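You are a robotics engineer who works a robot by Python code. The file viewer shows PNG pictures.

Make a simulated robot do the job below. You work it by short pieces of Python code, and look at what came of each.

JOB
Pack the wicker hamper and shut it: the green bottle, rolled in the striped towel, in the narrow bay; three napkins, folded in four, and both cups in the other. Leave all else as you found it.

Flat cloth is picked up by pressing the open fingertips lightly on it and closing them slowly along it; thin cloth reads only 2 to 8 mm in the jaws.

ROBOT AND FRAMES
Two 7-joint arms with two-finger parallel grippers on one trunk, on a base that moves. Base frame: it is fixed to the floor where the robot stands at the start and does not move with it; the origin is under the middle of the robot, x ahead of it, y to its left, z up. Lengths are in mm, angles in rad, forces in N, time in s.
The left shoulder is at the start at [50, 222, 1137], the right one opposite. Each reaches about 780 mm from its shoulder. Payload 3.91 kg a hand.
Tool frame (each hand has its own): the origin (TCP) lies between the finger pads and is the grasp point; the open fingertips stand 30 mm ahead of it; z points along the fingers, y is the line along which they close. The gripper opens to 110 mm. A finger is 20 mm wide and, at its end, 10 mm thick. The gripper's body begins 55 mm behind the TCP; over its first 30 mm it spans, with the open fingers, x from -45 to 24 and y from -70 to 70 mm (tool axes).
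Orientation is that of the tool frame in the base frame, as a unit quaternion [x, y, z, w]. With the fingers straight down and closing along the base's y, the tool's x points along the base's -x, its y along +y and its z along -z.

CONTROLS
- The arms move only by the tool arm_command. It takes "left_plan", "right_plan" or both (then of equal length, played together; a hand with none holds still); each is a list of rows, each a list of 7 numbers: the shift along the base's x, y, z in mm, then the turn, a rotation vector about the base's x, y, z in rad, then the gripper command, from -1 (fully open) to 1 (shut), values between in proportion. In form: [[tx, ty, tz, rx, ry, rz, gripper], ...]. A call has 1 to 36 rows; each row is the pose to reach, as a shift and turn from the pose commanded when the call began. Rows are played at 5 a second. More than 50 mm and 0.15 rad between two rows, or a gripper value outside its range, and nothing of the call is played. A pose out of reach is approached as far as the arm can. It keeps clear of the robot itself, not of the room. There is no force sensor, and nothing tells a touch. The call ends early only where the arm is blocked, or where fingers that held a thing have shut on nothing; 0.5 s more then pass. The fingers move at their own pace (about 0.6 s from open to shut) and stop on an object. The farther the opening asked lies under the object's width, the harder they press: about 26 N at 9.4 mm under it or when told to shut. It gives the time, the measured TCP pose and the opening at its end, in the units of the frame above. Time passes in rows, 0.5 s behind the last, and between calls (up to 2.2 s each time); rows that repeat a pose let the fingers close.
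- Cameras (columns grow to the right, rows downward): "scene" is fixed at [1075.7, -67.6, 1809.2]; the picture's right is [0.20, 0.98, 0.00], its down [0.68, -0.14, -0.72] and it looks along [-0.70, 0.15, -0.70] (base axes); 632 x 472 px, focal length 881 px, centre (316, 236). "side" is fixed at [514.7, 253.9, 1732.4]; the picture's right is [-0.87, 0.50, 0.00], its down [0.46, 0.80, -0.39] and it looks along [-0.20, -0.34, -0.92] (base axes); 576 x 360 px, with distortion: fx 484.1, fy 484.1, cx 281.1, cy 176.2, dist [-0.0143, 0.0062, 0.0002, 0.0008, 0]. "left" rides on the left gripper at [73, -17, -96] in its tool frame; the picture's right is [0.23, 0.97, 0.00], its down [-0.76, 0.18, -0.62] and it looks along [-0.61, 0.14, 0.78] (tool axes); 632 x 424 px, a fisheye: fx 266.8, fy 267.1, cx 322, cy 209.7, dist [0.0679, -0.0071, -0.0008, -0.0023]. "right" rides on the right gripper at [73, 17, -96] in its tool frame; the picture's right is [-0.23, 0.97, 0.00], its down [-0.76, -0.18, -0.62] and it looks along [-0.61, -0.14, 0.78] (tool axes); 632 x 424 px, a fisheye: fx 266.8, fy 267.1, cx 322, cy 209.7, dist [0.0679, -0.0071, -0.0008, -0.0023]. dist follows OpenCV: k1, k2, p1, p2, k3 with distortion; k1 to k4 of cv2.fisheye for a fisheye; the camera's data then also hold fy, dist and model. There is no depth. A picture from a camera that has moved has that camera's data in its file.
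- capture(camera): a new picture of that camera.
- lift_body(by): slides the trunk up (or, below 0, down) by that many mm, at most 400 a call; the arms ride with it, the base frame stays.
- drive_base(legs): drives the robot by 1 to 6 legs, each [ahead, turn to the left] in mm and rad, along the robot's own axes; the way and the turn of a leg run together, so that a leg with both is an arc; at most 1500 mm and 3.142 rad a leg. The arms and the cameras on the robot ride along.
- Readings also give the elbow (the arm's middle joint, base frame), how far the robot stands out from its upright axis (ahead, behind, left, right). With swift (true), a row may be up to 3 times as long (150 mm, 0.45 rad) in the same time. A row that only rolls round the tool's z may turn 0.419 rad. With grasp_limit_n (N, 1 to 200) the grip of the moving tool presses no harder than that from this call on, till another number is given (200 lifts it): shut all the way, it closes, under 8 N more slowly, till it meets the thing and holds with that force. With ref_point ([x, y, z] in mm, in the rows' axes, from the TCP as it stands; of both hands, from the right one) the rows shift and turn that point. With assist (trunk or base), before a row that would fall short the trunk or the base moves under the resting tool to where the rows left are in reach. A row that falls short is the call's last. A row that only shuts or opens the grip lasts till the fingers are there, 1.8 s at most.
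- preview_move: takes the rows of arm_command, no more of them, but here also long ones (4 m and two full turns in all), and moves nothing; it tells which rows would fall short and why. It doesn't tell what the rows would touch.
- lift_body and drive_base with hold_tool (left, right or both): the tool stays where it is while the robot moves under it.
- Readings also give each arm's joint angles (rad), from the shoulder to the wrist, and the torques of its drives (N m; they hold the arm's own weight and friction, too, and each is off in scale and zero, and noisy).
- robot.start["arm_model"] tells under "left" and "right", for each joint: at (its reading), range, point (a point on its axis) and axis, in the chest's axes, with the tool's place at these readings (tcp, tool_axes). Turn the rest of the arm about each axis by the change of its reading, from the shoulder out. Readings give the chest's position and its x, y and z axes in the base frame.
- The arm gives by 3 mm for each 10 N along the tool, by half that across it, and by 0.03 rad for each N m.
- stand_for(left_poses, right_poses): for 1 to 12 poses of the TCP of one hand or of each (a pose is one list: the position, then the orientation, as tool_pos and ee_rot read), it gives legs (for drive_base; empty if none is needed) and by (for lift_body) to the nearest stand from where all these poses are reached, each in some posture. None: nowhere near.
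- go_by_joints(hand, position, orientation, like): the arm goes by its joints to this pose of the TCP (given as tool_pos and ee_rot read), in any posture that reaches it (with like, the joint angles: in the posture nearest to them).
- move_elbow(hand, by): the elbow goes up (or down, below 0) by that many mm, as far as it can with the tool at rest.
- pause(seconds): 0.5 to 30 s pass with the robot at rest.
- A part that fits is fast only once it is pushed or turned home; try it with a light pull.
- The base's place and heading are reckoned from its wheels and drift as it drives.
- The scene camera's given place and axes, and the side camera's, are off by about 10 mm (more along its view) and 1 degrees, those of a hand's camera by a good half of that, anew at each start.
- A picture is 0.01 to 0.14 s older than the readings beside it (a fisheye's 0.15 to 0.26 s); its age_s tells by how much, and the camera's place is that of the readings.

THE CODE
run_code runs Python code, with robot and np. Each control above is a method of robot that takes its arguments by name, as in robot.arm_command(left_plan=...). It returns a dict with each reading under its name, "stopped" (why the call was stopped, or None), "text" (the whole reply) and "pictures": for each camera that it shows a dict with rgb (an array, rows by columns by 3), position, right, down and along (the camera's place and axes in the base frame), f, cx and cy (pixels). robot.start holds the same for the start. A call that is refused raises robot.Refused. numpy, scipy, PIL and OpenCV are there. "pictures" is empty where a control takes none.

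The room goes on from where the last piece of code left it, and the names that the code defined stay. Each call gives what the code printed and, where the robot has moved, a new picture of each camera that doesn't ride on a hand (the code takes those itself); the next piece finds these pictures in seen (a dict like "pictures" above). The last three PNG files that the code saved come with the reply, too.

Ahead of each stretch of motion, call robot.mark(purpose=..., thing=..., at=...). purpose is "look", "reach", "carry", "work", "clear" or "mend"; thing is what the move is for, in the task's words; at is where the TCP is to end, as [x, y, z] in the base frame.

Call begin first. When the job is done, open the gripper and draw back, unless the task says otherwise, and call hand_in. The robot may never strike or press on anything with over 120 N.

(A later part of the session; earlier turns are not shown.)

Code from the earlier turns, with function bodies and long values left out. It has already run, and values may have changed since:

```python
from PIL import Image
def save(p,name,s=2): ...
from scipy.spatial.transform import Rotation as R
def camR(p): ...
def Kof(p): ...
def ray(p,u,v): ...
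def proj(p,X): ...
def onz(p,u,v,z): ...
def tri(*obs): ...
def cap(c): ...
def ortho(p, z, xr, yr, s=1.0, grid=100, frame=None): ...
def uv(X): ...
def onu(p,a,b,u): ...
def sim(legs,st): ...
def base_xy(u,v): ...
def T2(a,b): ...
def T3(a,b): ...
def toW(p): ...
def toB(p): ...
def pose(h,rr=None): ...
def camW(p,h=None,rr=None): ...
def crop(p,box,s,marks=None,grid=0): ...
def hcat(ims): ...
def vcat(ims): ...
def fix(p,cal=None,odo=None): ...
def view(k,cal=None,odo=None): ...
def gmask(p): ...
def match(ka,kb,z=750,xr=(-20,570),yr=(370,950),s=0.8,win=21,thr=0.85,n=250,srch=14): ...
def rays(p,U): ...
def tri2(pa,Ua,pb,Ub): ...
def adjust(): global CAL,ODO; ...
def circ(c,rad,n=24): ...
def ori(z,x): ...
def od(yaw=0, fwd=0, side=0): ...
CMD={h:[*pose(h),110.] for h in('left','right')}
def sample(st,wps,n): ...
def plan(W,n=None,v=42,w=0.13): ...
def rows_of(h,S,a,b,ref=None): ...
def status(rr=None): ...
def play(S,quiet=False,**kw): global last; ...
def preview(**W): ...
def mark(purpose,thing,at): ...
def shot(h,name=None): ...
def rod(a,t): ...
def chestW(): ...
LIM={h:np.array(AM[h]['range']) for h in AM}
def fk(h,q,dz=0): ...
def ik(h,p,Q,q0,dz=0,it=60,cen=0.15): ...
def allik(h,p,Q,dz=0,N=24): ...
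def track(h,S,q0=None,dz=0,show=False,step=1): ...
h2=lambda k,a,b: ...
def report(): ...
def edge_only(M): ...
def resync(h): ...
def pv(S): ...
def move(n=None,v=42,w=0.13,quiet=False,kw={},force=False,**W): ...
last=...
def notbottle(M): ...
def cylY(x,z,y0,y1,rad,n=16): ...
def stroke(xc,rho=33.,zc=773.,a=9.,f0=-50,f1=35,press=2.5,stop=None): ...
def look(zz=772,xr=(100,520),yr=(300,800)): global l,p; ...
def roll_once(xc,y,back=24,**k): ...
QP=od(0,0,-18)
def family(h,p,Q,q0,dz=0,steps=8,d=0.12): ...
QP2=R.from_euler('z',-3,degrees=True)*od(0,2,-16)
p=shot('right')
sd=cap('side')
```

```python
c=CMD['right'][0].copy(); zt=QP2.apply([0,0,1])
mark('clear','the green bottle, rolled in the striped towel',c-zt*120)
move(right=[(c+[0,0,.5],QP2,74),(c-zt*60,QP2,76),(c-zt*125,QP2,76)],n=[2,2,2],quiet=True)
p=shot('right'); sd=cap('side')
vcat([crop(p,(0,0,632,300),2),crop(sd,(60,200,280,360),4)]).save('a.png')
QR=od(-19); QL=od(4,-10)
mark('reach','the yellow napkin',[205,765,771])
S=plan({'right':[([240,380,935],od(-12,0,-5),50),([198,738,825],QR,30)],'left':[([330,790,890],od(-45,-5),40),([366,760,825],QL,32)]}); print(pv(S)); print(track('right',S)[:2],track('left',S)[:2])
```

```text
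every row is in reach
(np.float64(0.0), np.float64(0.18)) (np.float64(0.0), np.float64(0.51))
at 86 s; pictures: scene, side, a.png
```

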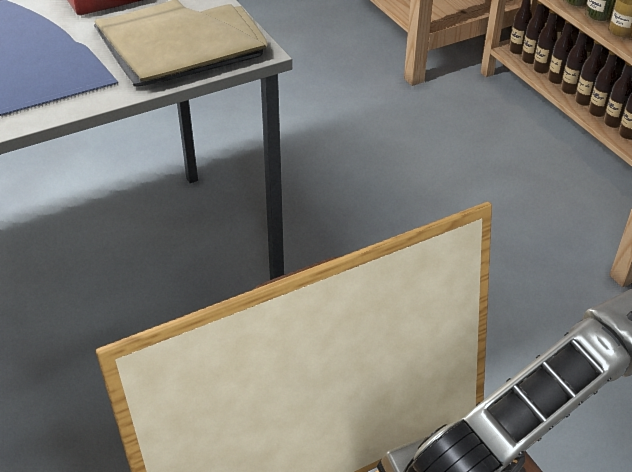

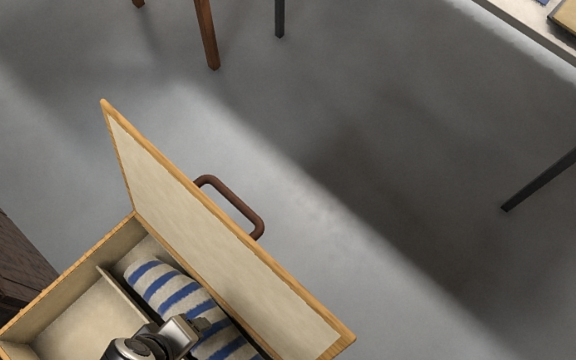

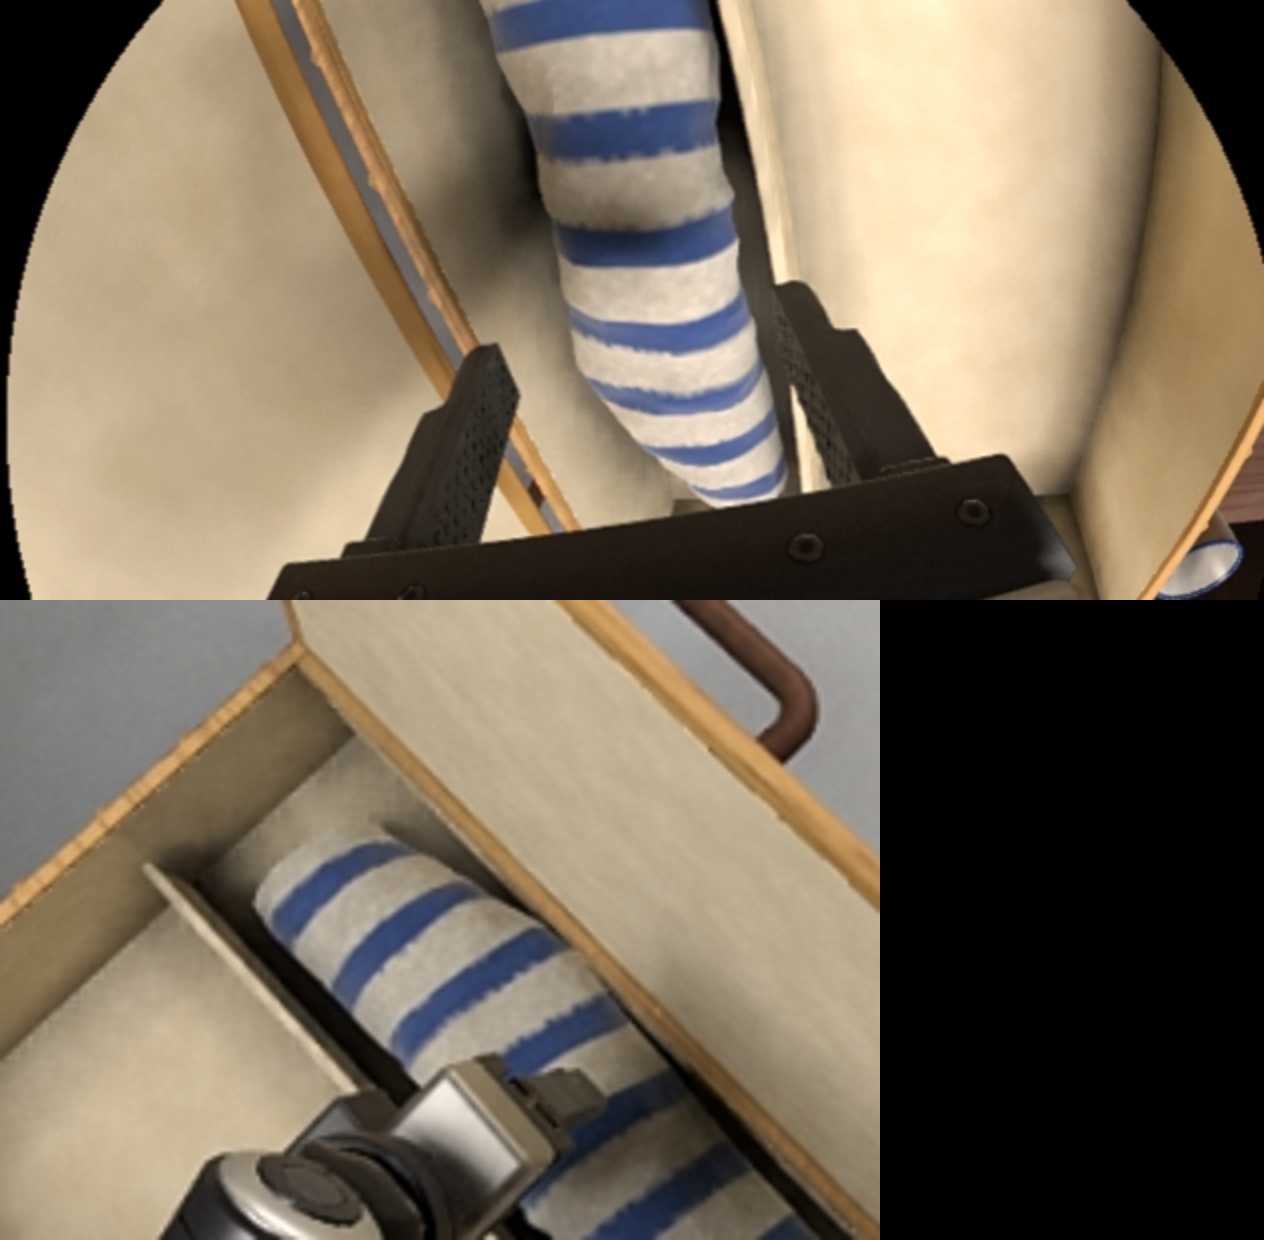

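```python
play(S)
p=shot('right','R7'); l=shot('left','L7')
hcat([crop(l,(100,0,560,290),2),crop(p,(100,0,560,290),2)]).save('a.png')
hcat([ortho(l,742,(300,440),(700,840),5,10),ortho(p,742,(160,300),(700,840),5,10)]).save('b.png')
```

```text
left at [366.  760.1 824.9] err [ 0.   0.1 -0.1] rot err 0.001 open 31.5 q [ 1.37  0.23 -1.65  0.91  1.6  -1.49  0.74] elbow [ 168.  921. 1076.]
right at [196.8 738.5 824.5] err [-1.2  0.5 -0.5] rot err 0.007 open 30.0 q [ 1.44 -0.05 -1.83  1.48 -1.69  1.3  -1.24] elbow [ 177.  461. 1092.]
t 90.4 chest [-167.4  645.9 1135.7] {"left joints allow a turn about the tool's z of": [3.665, -2.269], "right joints allow a turn about the tool's z of": [4.712, -1.745]}
at 90 s; pictures: scene, side, a.png, b.png
```

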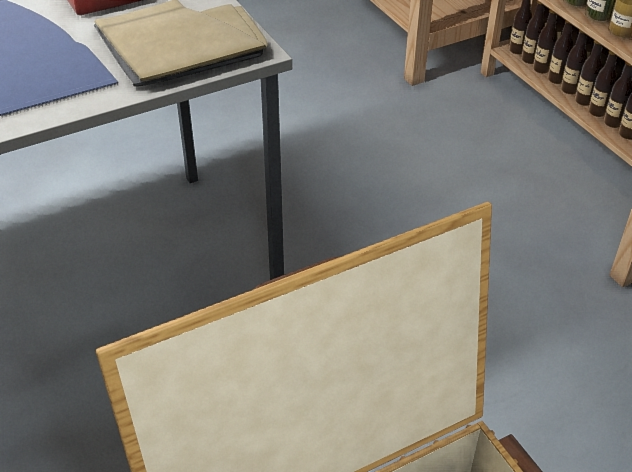

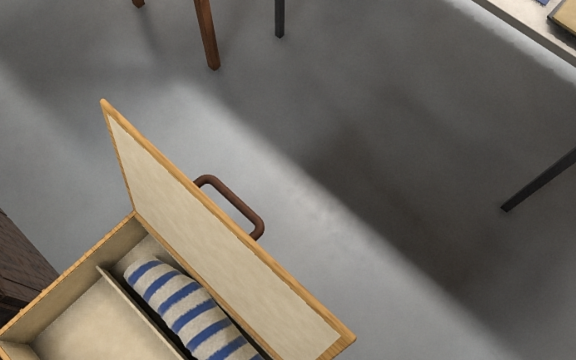

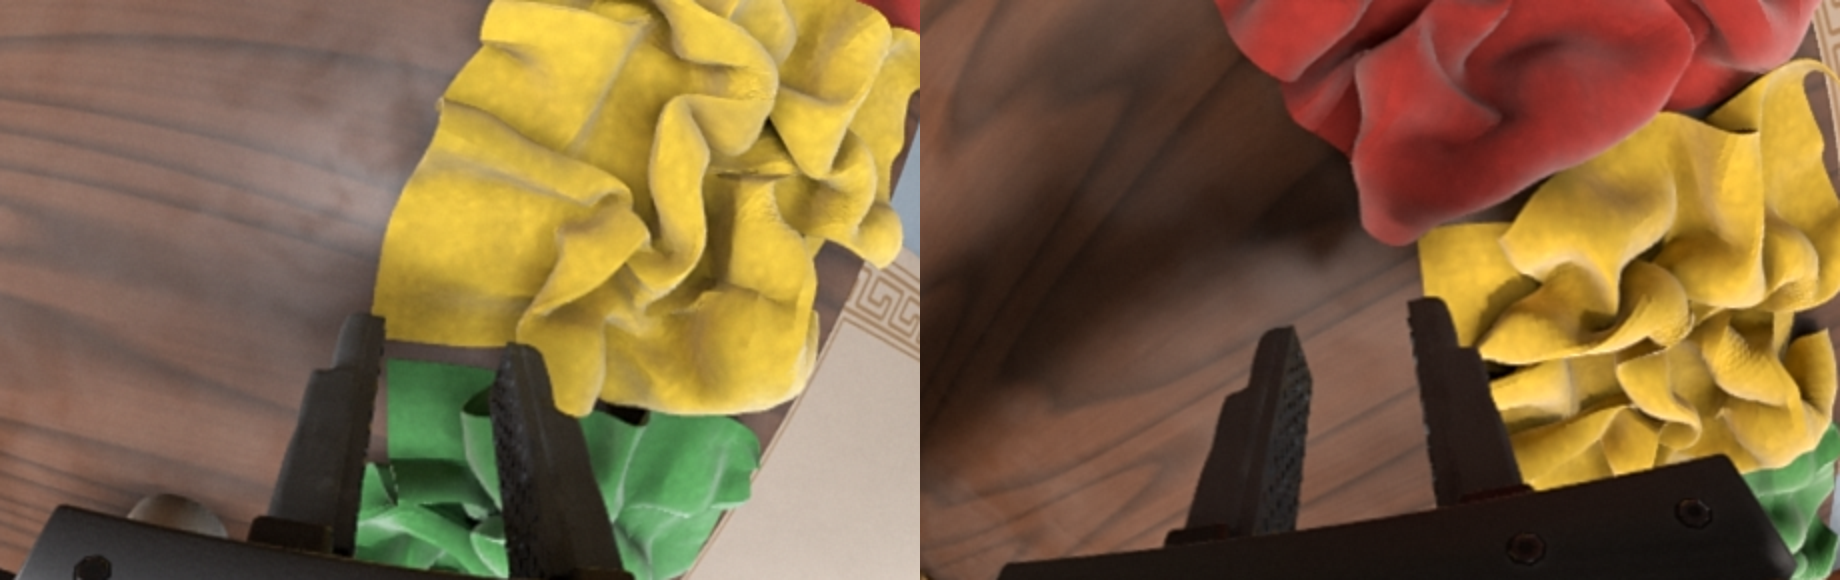

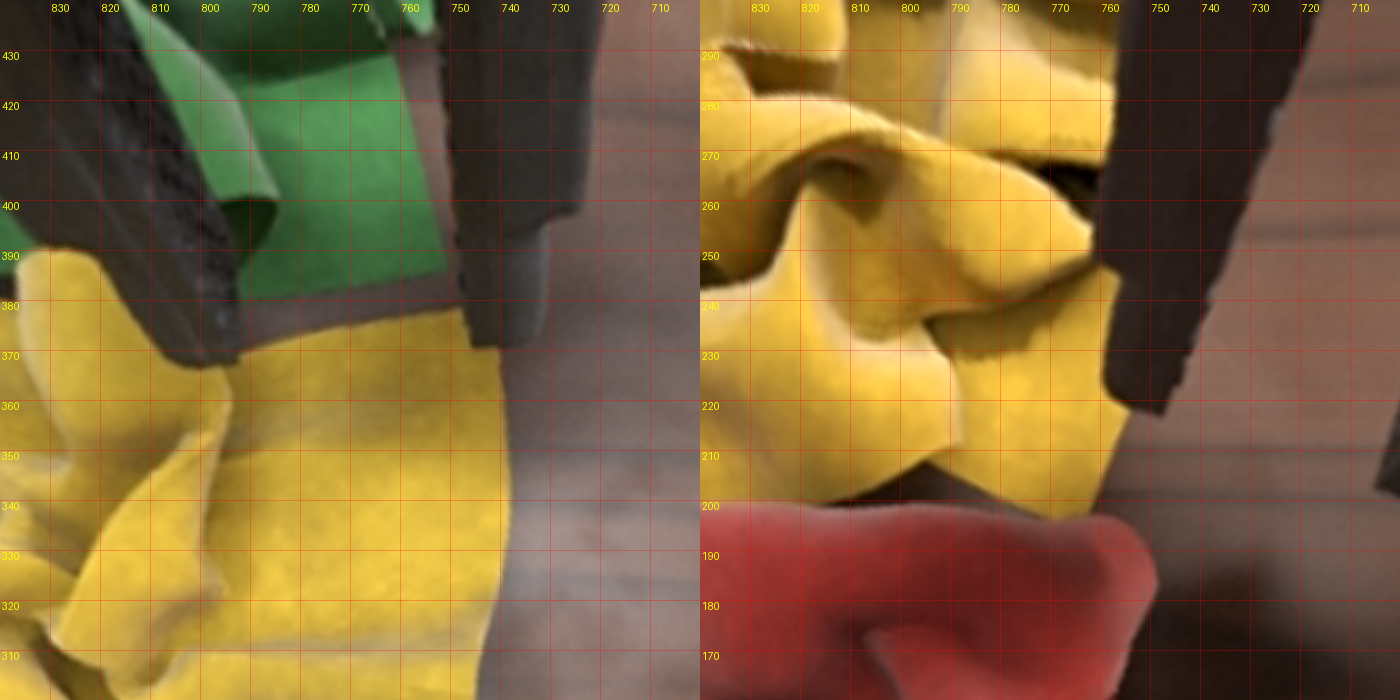

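```python
QR=od(-22); QL=od(6,-8)
a=np.array([211.6,772,769.]); nR=np.array([.375,.927,0]); b=np.array([365,759,770.2]); nL=np.array([-.1,.995,0])
mark('reach','the yellow napkin',a)
move(right=[(a-nR*14+[0,0,20],QR,26),(a-nR*3+[0,0,7],QR,26),(a,QR,26)],left=[(b+[0,0,22],QL,30),(b+[0,0,8],QL,30),(b,QL,30)],n=[3,2,2])
p=shot('right'); l=shot('left'); A=hcat([crop(l,(200,60,440,260),3),crop(p,(200,60,440,260),3)])
mark('work','the yellow napkin',a)
move(right=[(a-nR*2,QR,12),(a-nR*3,QR,0),(a-nR*3,QR,0)],left=[(b+nL*2,QL,12),(b+nL*3,QL,0),(b+nL*3,QL,0)],n=[3,1,1])
p=shot('right'); l=shot('left'); vcat([A,hcat([crop(l,(200,60,440,260),3),crop(p,(200,60,440,260),3)])]).save('a.png')
```

```text
left at [365.3 758.5 772. ] err [ 0.3 -0.5  1.8] rot err 0.002 open 28.5 q [ 1.28  0.2  -1.69  0.83  1.56 -1.36  0.74] elbow [ 163.  909. 1051.]
right at [210.5 772.8 771.5] err [-1.1  0.8  2.5] rot err 0.009 open 27.0 q [ 1.31 -0.2  -1.88  1.19 -1.72  1.23 -1.3 ] elbow [ 160.  504. 1058.]
t 92.4 chest [-168.1  645.5 1137.6] {"left joints allow a turn about the tool's z of": [3.665, -2.269], "right joints allow a turn about the tool's z of": [4.363, -1.571]}
left at [366.  760.5 772.8] err [ 1.3 -1.5  2.6] rot err 0.006 open 8.0 q [ 1.28  0.2  -1.68  0.82  1.56 -1.37  0.73] elbow [ 163.  910. 1051.]
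right at [210.1 771.2 771.6] err [-0.4  2.   2.6] rot err 0.007 open 0.0 q [ 1.31 -0.19 -1.88  1.19 -1.72  1.23 -1.3 ] elbow [ 161.  503. 1058.]
t 94.3 chest [-168.   645.7 1137.5] {"left joints allow a turn about the tool's z of": [3.665, -2.269], "right joints allow a turn about the tool's z of": [4.363, -1.571]}
at 94 s; pictures: scene, side, a.png
```

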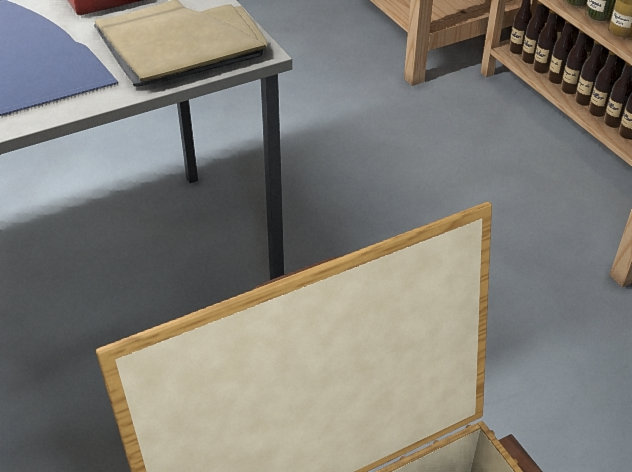

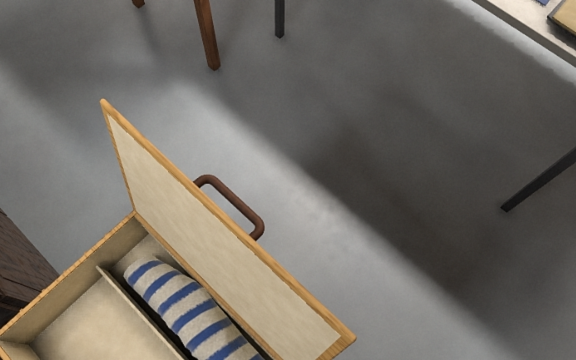

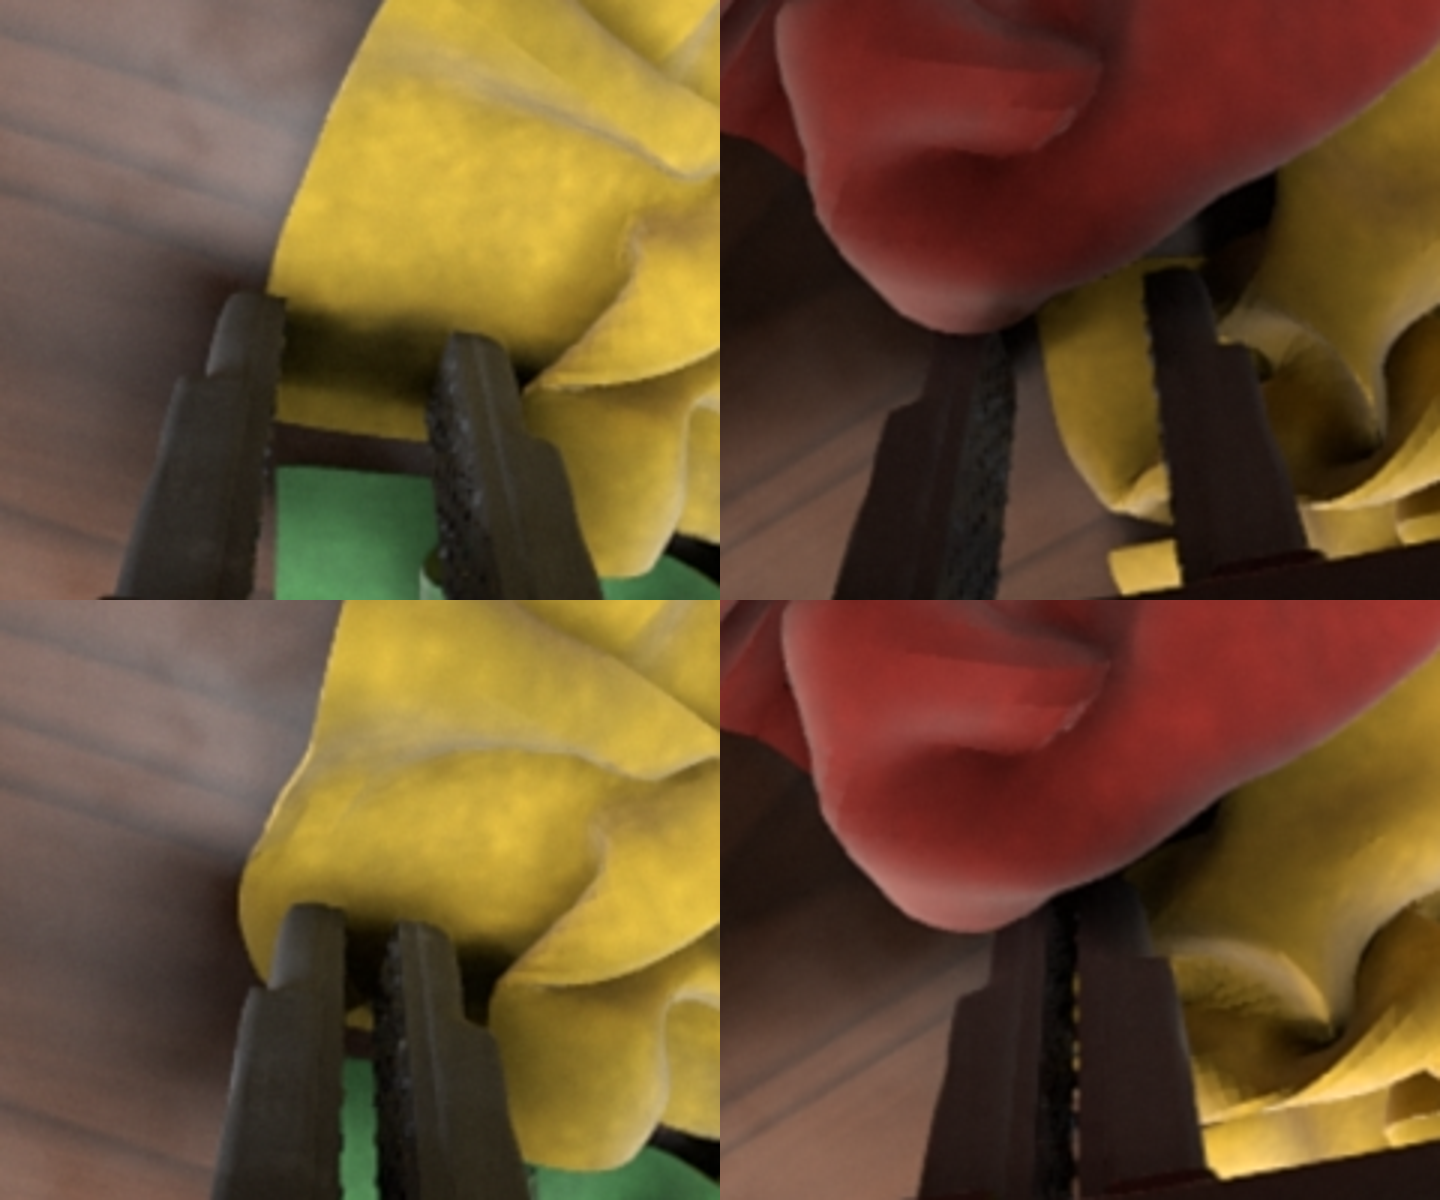

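```python
def bright(im,g=0.55): return Image.fromarray((255*(np.asarray(im)/255.)**g).astype(np.uint8))
p=shot('right'); l=shot('left'); rr=robot.capture(camera='left'); print(rr['text'][:300])
hcat([bright(crop(l,(260,120,380,230),7)),bright(crop(p,(260,120,380,230),7))]).save('a.png')
hcat([bright(crop(l,(100,0,560,290),2)),bright(crop(p,(100,0,560,290),2))]).save('b.png')
```

```text
taken
at 94 s; pictures: a.png, b.png
```

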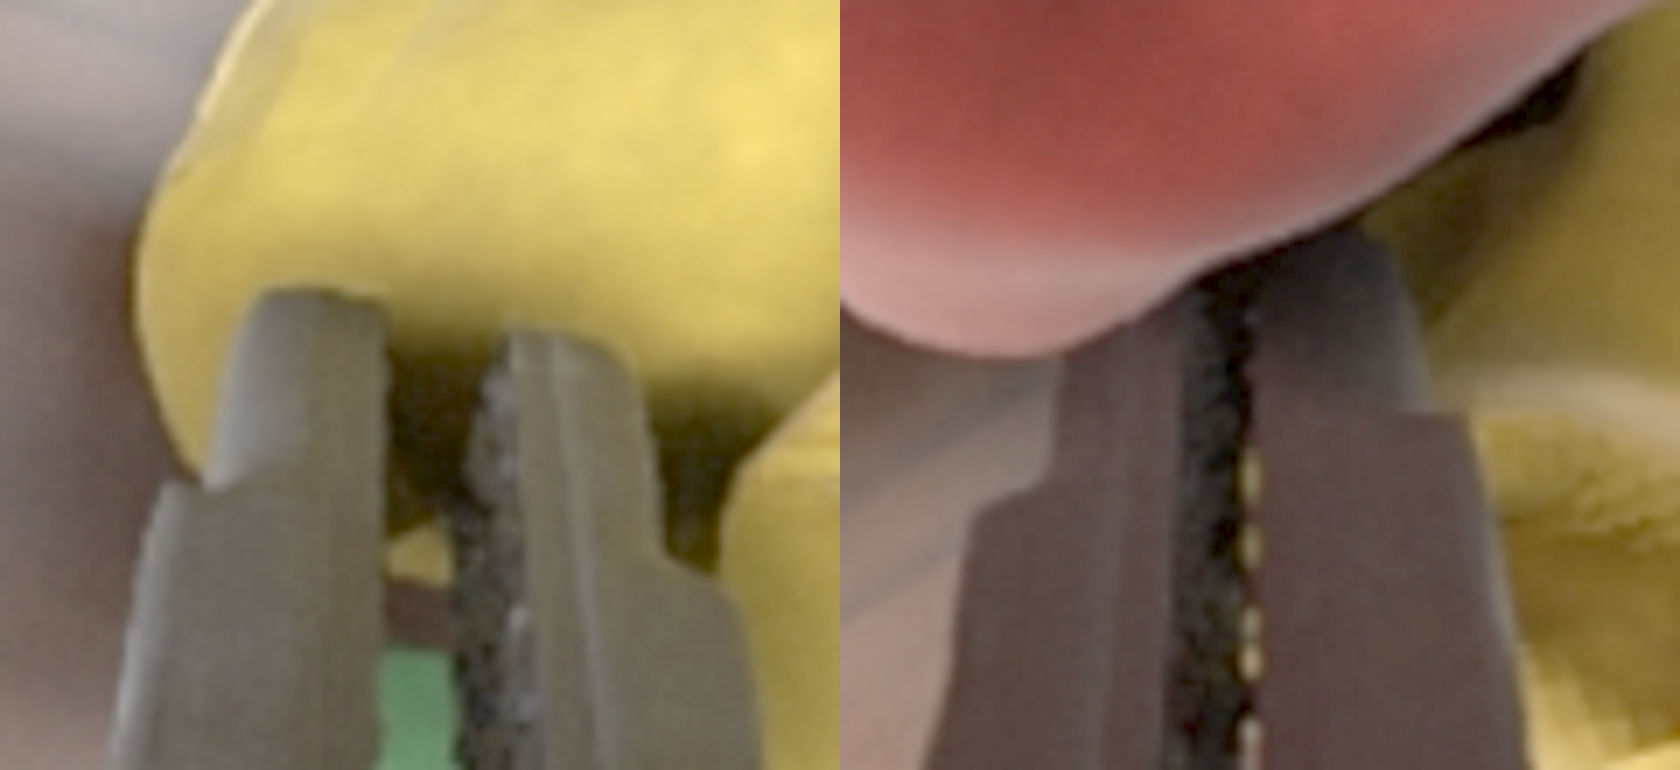

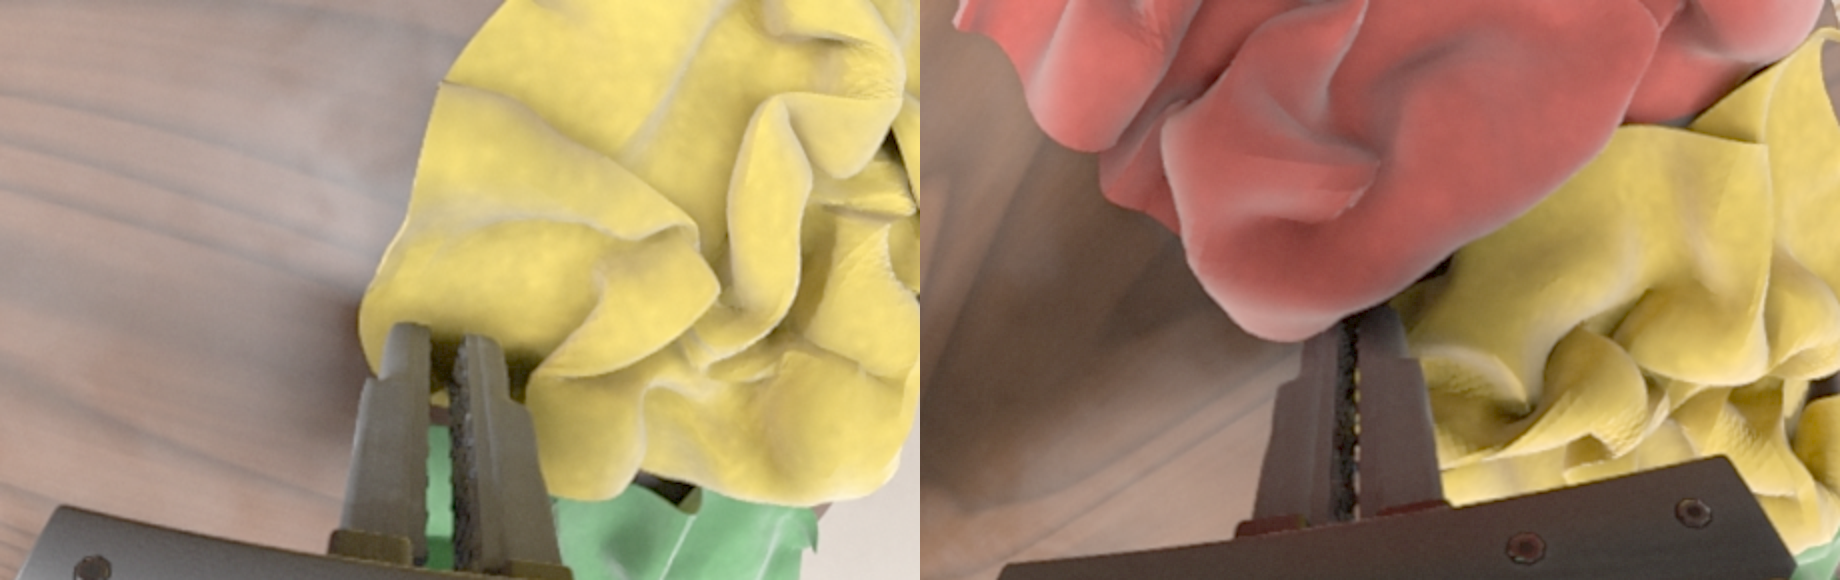

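```python
a1=CMD['right'][0].copy(); b1=CMD['left'][0].copy()
mark('carry','the yellow napkin',a1+[0,0,32])
move(right=[(a1+[0,-4,32],QR,0)],left=[(b1+[0,-4,32],QL,0)],n=[3])
p=shot('right'); l=shot('left')
hcat([bright(crop(l,(260,120,380,230),7)),bright(crop(p,(260,120,380,230),7))]).save('a.png')
hcat([bright(crop(l,(100,0,560,290),2),.8),bright(crop(p,(100,0,560,290),2),.7)]).save('b.png')
```

```text
left at [365.1 757.9 802.6] err [ 0.4 -0.1  0.4] rot err 0.002 open 1.5 q [ 1.33  0.23 -1.66  0.92  1.56 -1.42  0.78] elbow [ 166.  921. 1066.]
right at [209.6 765.5 800.5] err [-0.8  0.3 -0.5] rot err 0.003 open 0.0 q [ 1.37 -0.16 -1.85  1.28 -1.69  1.28 -1.26] elbow [ 168.  493. 1075.]
t 95.4 chest [-167.4  645.9 1137.4] {"left joints allow a turn about the tool's z of": [3.665, -2.094], "right joints allow a turn about the tool's z of": [4.363, -1.745]}
at 95 s; pictures: scene, side, a.png, b.png
```

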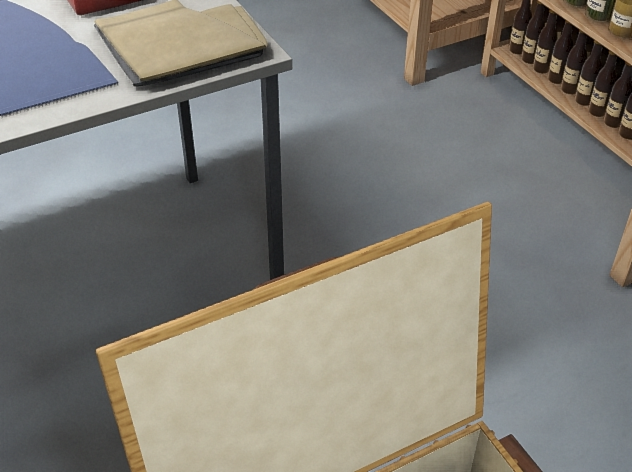

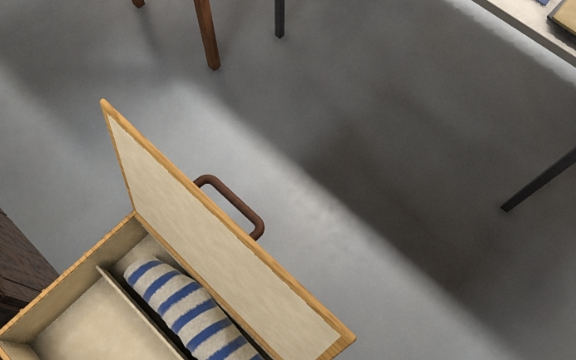

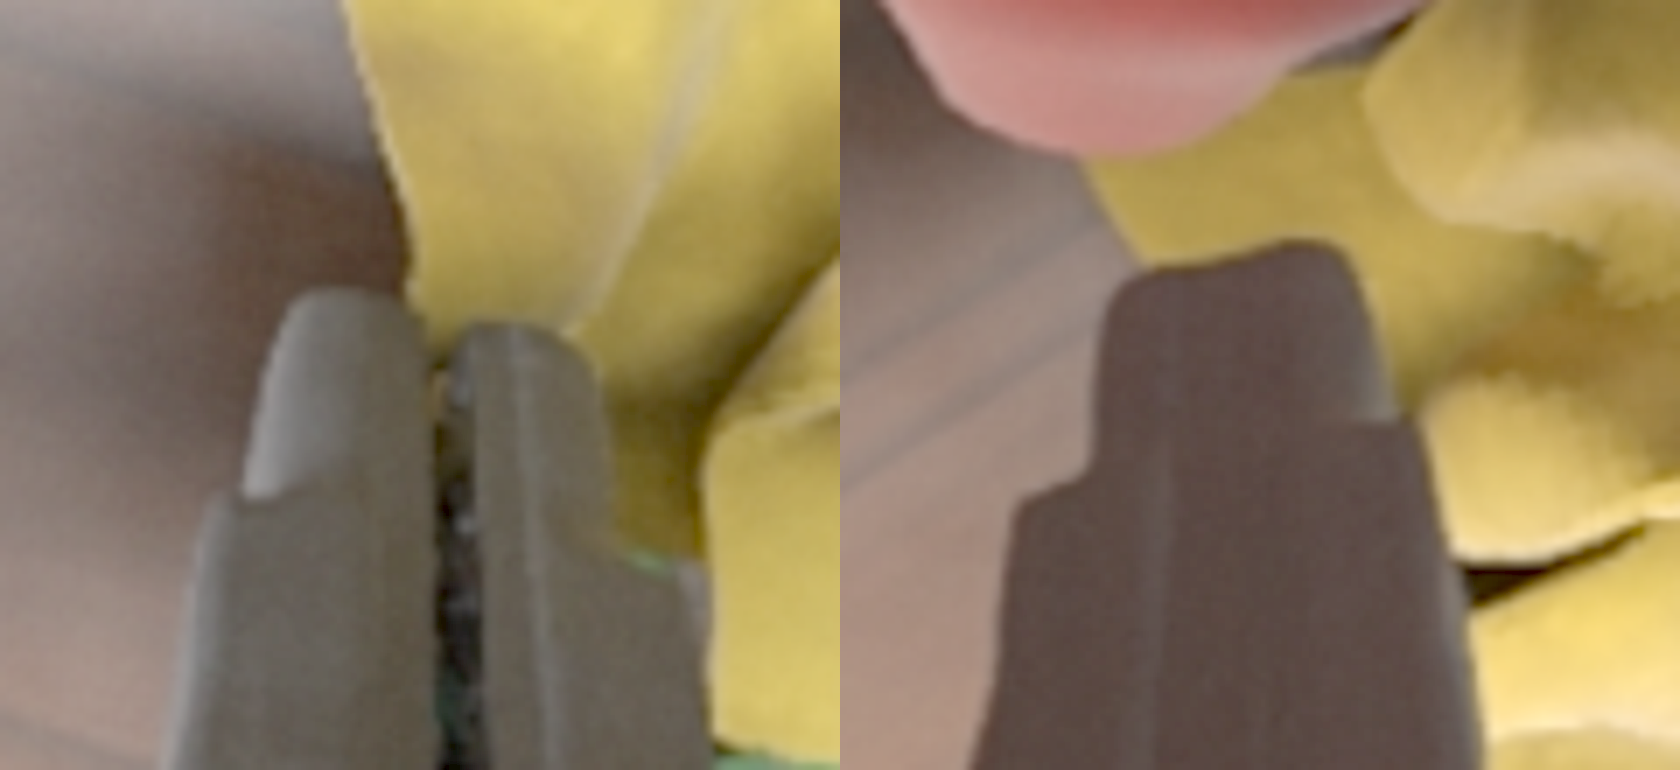

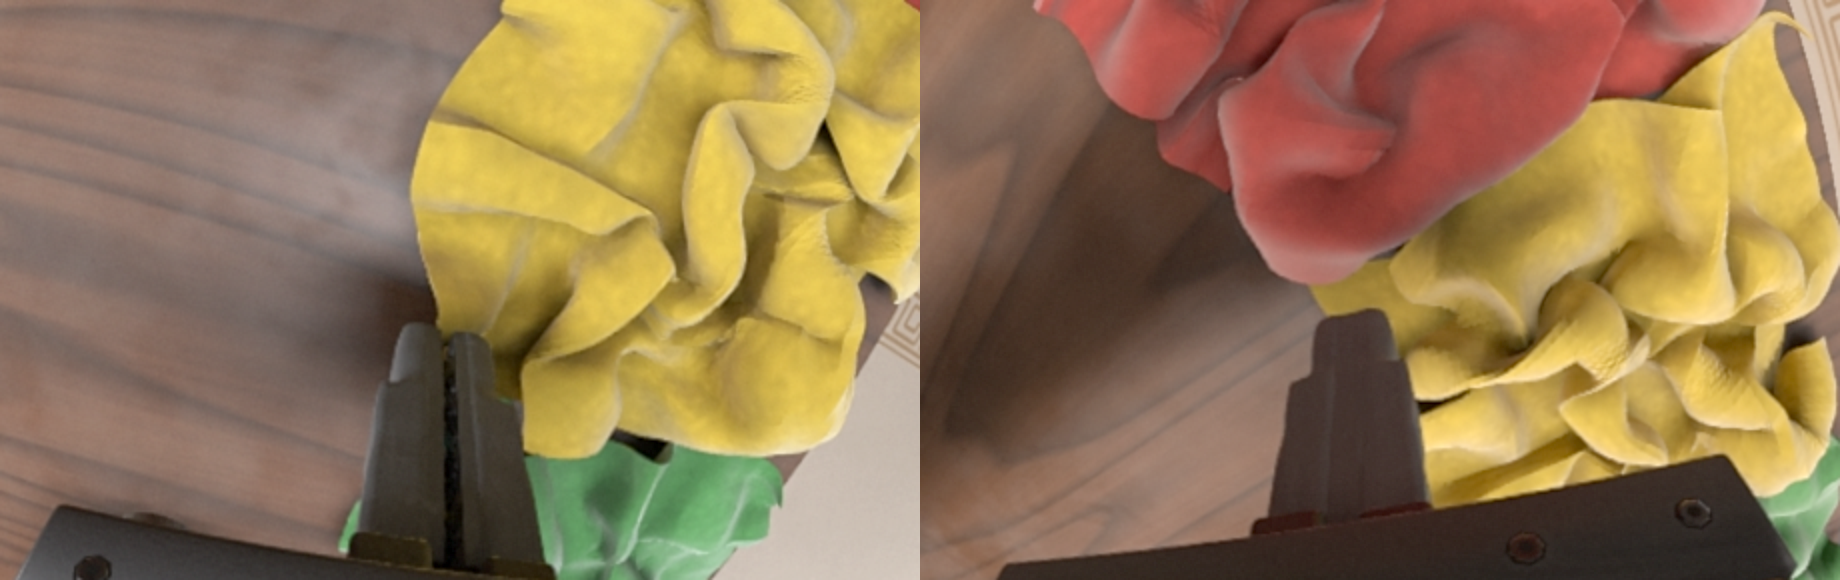

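```python
hcat([bright(ortho(p,742,(160,300),(720,860),5,10),.7),bright(ortho(p,758,(160,300),(720,860),5,10),.7)]).save('b.png')
```

```text
at 95 s; pictures: b.png
```

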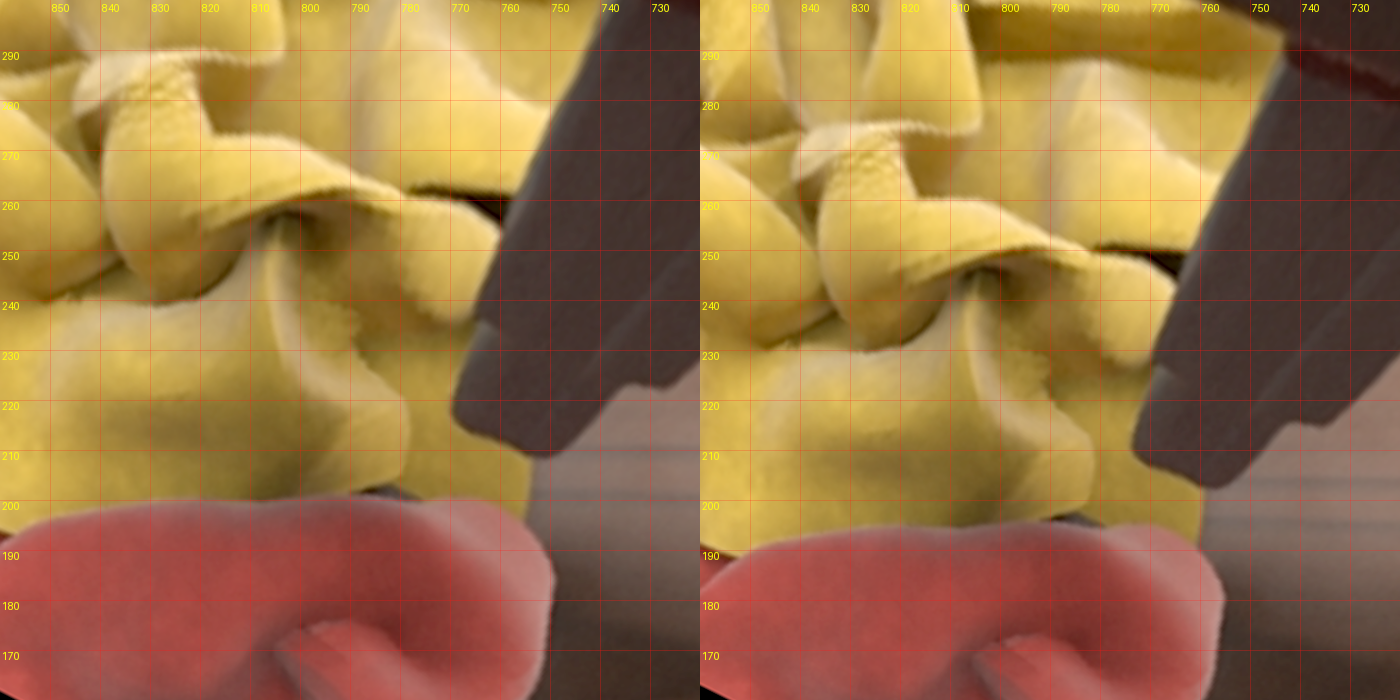

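```python
QR=od(-10); a=np.array([211.5,775,769.3]); nR=np.array([.17,.985,0])
mark('mend','the yellow napkin',a)
move(right=[(a+[0,-1,24],QR,26),(a,QR,26)],n=[2,3])
p=shot('right'); A=bright(crop(p,(220,80,420,250),4),.7)
move(right=[(a-nR*2,QR,12),(a-nR*3,QR,0),(a-nR*3+[0,0,2],QR,0)],n=[3,1,1])
p=shot('right'); hcat([A,bright(crop(p,(220,80,420,250),4),.7)]).save('a.png')
```

```text
left at [364.9 757.8 802.6] err [ 0.2 -0.2  0.4] rot err 0.002 open 1.5 q [ 1.33  0.23 -1.66  0.92  1.56 -1.42  0.78] elbow [ 166.  921. 1066.]
right at [211.6 775.3 771.8] err [0.1 0.3 2.5] rot err 0.005 open 25.8 q [ 1.31 -0.22 -1.89  1.16 -1.71  1.23 -1.52] elbow [ 160.  509. 1059.]
t 96.8 chest [-167.7  645.8 1137.6] {"right joints allow a turn about the tool's z of": [4.887, -1.396]}
left at [364.8 757.9 802.5] err [ 0.1 -0.1  0.3] rot err 0.002 open 1.5 q [ 1.33  0.23 -1.66  0.92  1.56 -1.42  0.78] elbow [ 166.  921. 1066.]
right at [210.4 773.7 772.2] err [-0.6  1.7  0.9] rot err 0.011 open 1.1 q [ 1.32 -0.2  -1.89  1.18 -1.71  1.23 -1.52] elbow [ 161.  505. 1059.]
t 98.7 chest [-167.6  645.9 1137.4] {"right joints allow a turn about the tool's z of": [4.538, -1.396]}
at 99 s; pictures: scene, side, a.png
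```

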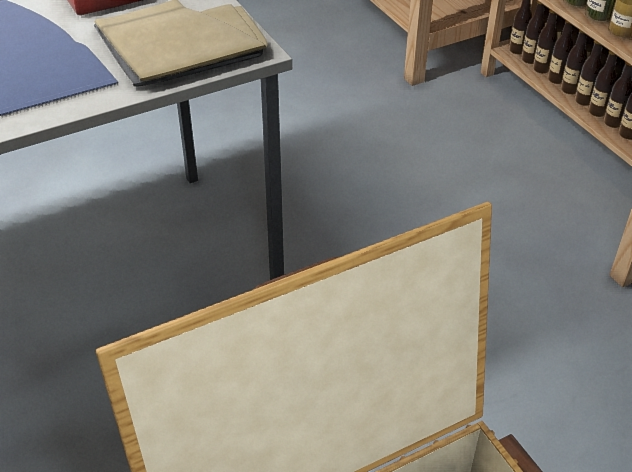

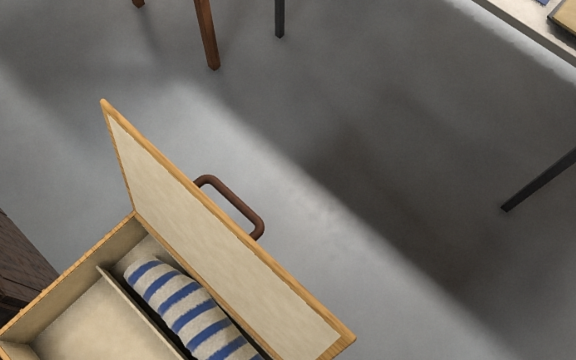

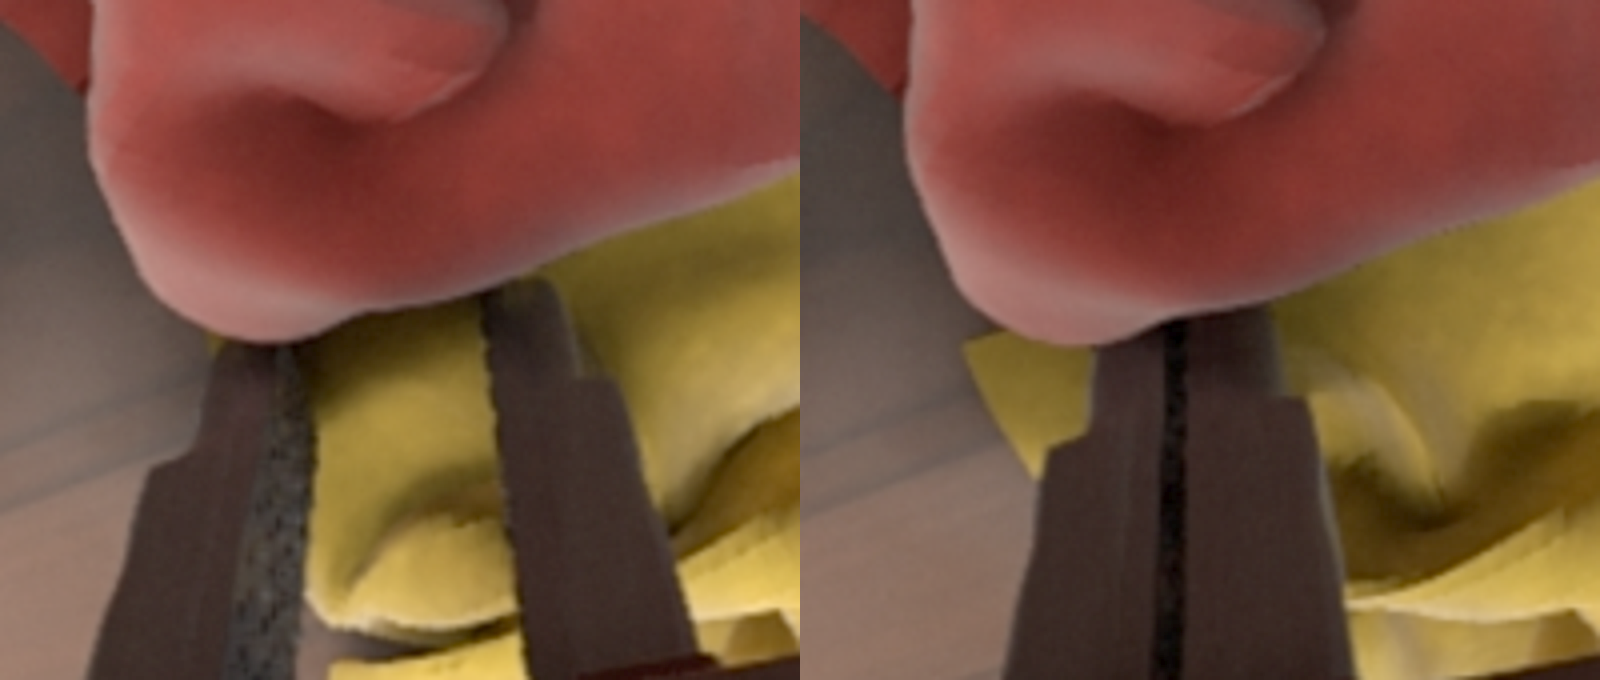

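```python
a1=CMD['right'][0].copy()
move(right=[(a1+[0,-2,30],QR,0)],n=[3])
p=shot('right')
hcat([bright(crop(p,(200,60,440,250),4),.7),bright(ortho(p,742,(160,300),(710,850),5,10),.7)]).save('a.png')
```

```text
left at [365.1 757.9 802.5] err [ 0.4 -0.1  0.3] rot err 0.002 open 1.5 q [ 1.33  0.23 -1.66  0.92  1.56 -1.42  0.78] elbow [ 166.  921. 1066.]
right at [210.5 770.9 800.6] err [-0.5  0.8 -0.7] rot err 0.006 open 0.8 q [ 1.38 -0.18 -1.85  1.25 -1.68  1.28 -1.49] elbow [ 167.  498. 1076.]
t 99.9 chest [-167.4  645.9 1137.4] {"right joints allow a turn about the tool's z of": [4.538, -1.396]}
at 100 s; pictures: scene, side, a.png
```

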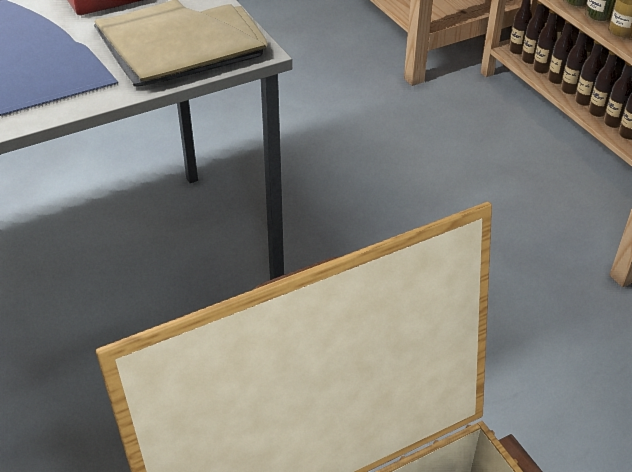

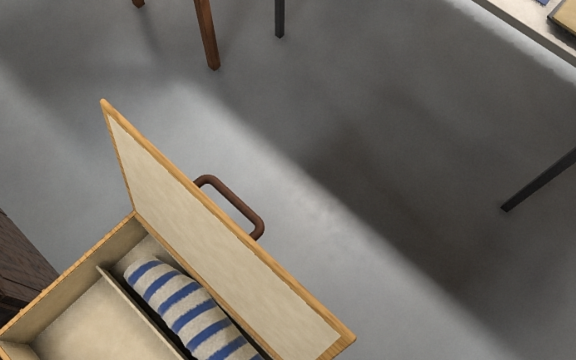

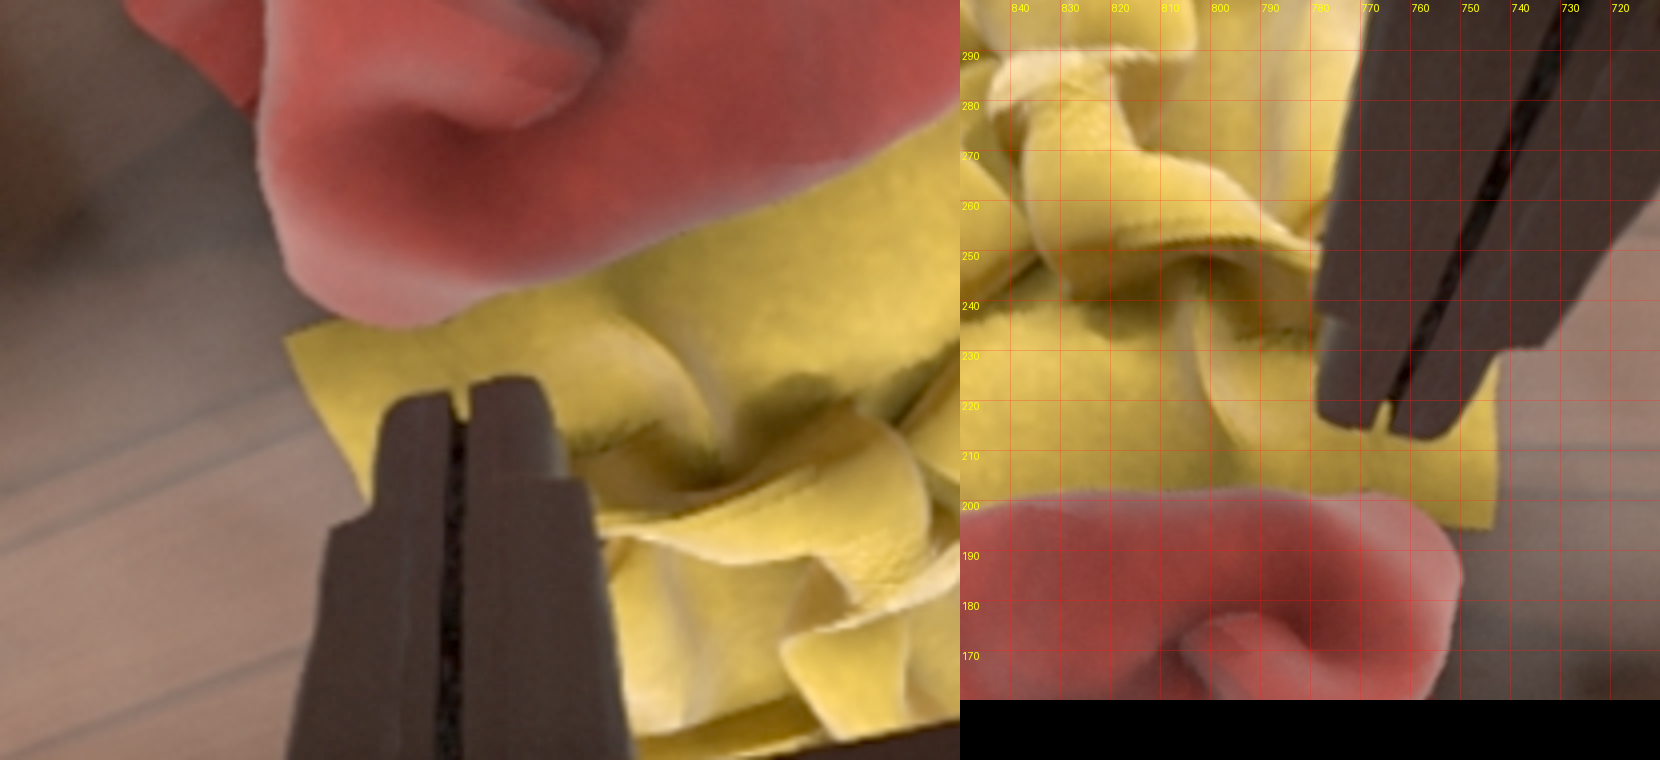

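```python
QR=od(-5); a=np.array([211.5,774,769.3]); nR=np.array([.09,.996,0])
mark('mend','the yellow napkin',a)
move(right=[(a+[0,-1,24],QR,40),(a,QR,40)],n=[2,3])
p=shot('right'); A=bright(crop(p,(220,80,420,250),4),.7)
move(right=[(a-nR*4,QR,12),(a-nR*5,QR,0),(a-nR*5+[0,0,2],QR,0)],n=[7,1,1])
p=shot('right'); hcat([A,bright(crop(p,(220,80,420,250),4),.7)]).save('a.png')
```

```text
left at [364.8 757.7 802.9] err [ 0.1 -0.3  0.7] rot err 0.002 open 1.5 q [ 1.33  0.23 -1.66  0.92  1.56 -1.42  0.78] elbow [ 166.  921. 1066.]
right at [211.9 774.5 771.3] err [0.4 0.5 2. ] rot err 0.003 open 39.5 q [ 1.31 -0.21 -1.89  1.16 -1.7   1.23 -1.61] elbow [ 160.  509. 1059.]
t 101.2 chest [-167.9  645.6 1137.6] {"right joints allow a turn about the tool's z of": [4.712, -1.396]}
left at [364.9 757.9 802.4] err [ 0.2 -0.1  0.2] rot err 0.002 open 1.5 q [ 1.33  0.23 -1.66  0.92  1.56 -1.42  0.78] elbow [ 166.  921. 1066.]
right at [210.7 769.6 771.4] err [-0.4  0.6  0.1] rot err 0.006 open 3.0 q [ 1.32 -0.19 -1.9   1.2  -1.71  1.23 -1.59] elbow [ 162.  501. 1060.]
t 104.8 chest [-167.5  645.9 1137.3] {"right joints allow a turn about the tool's z of": [4.712, -1.396]}
at 105 s; pictures: scene, side, a.png
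```

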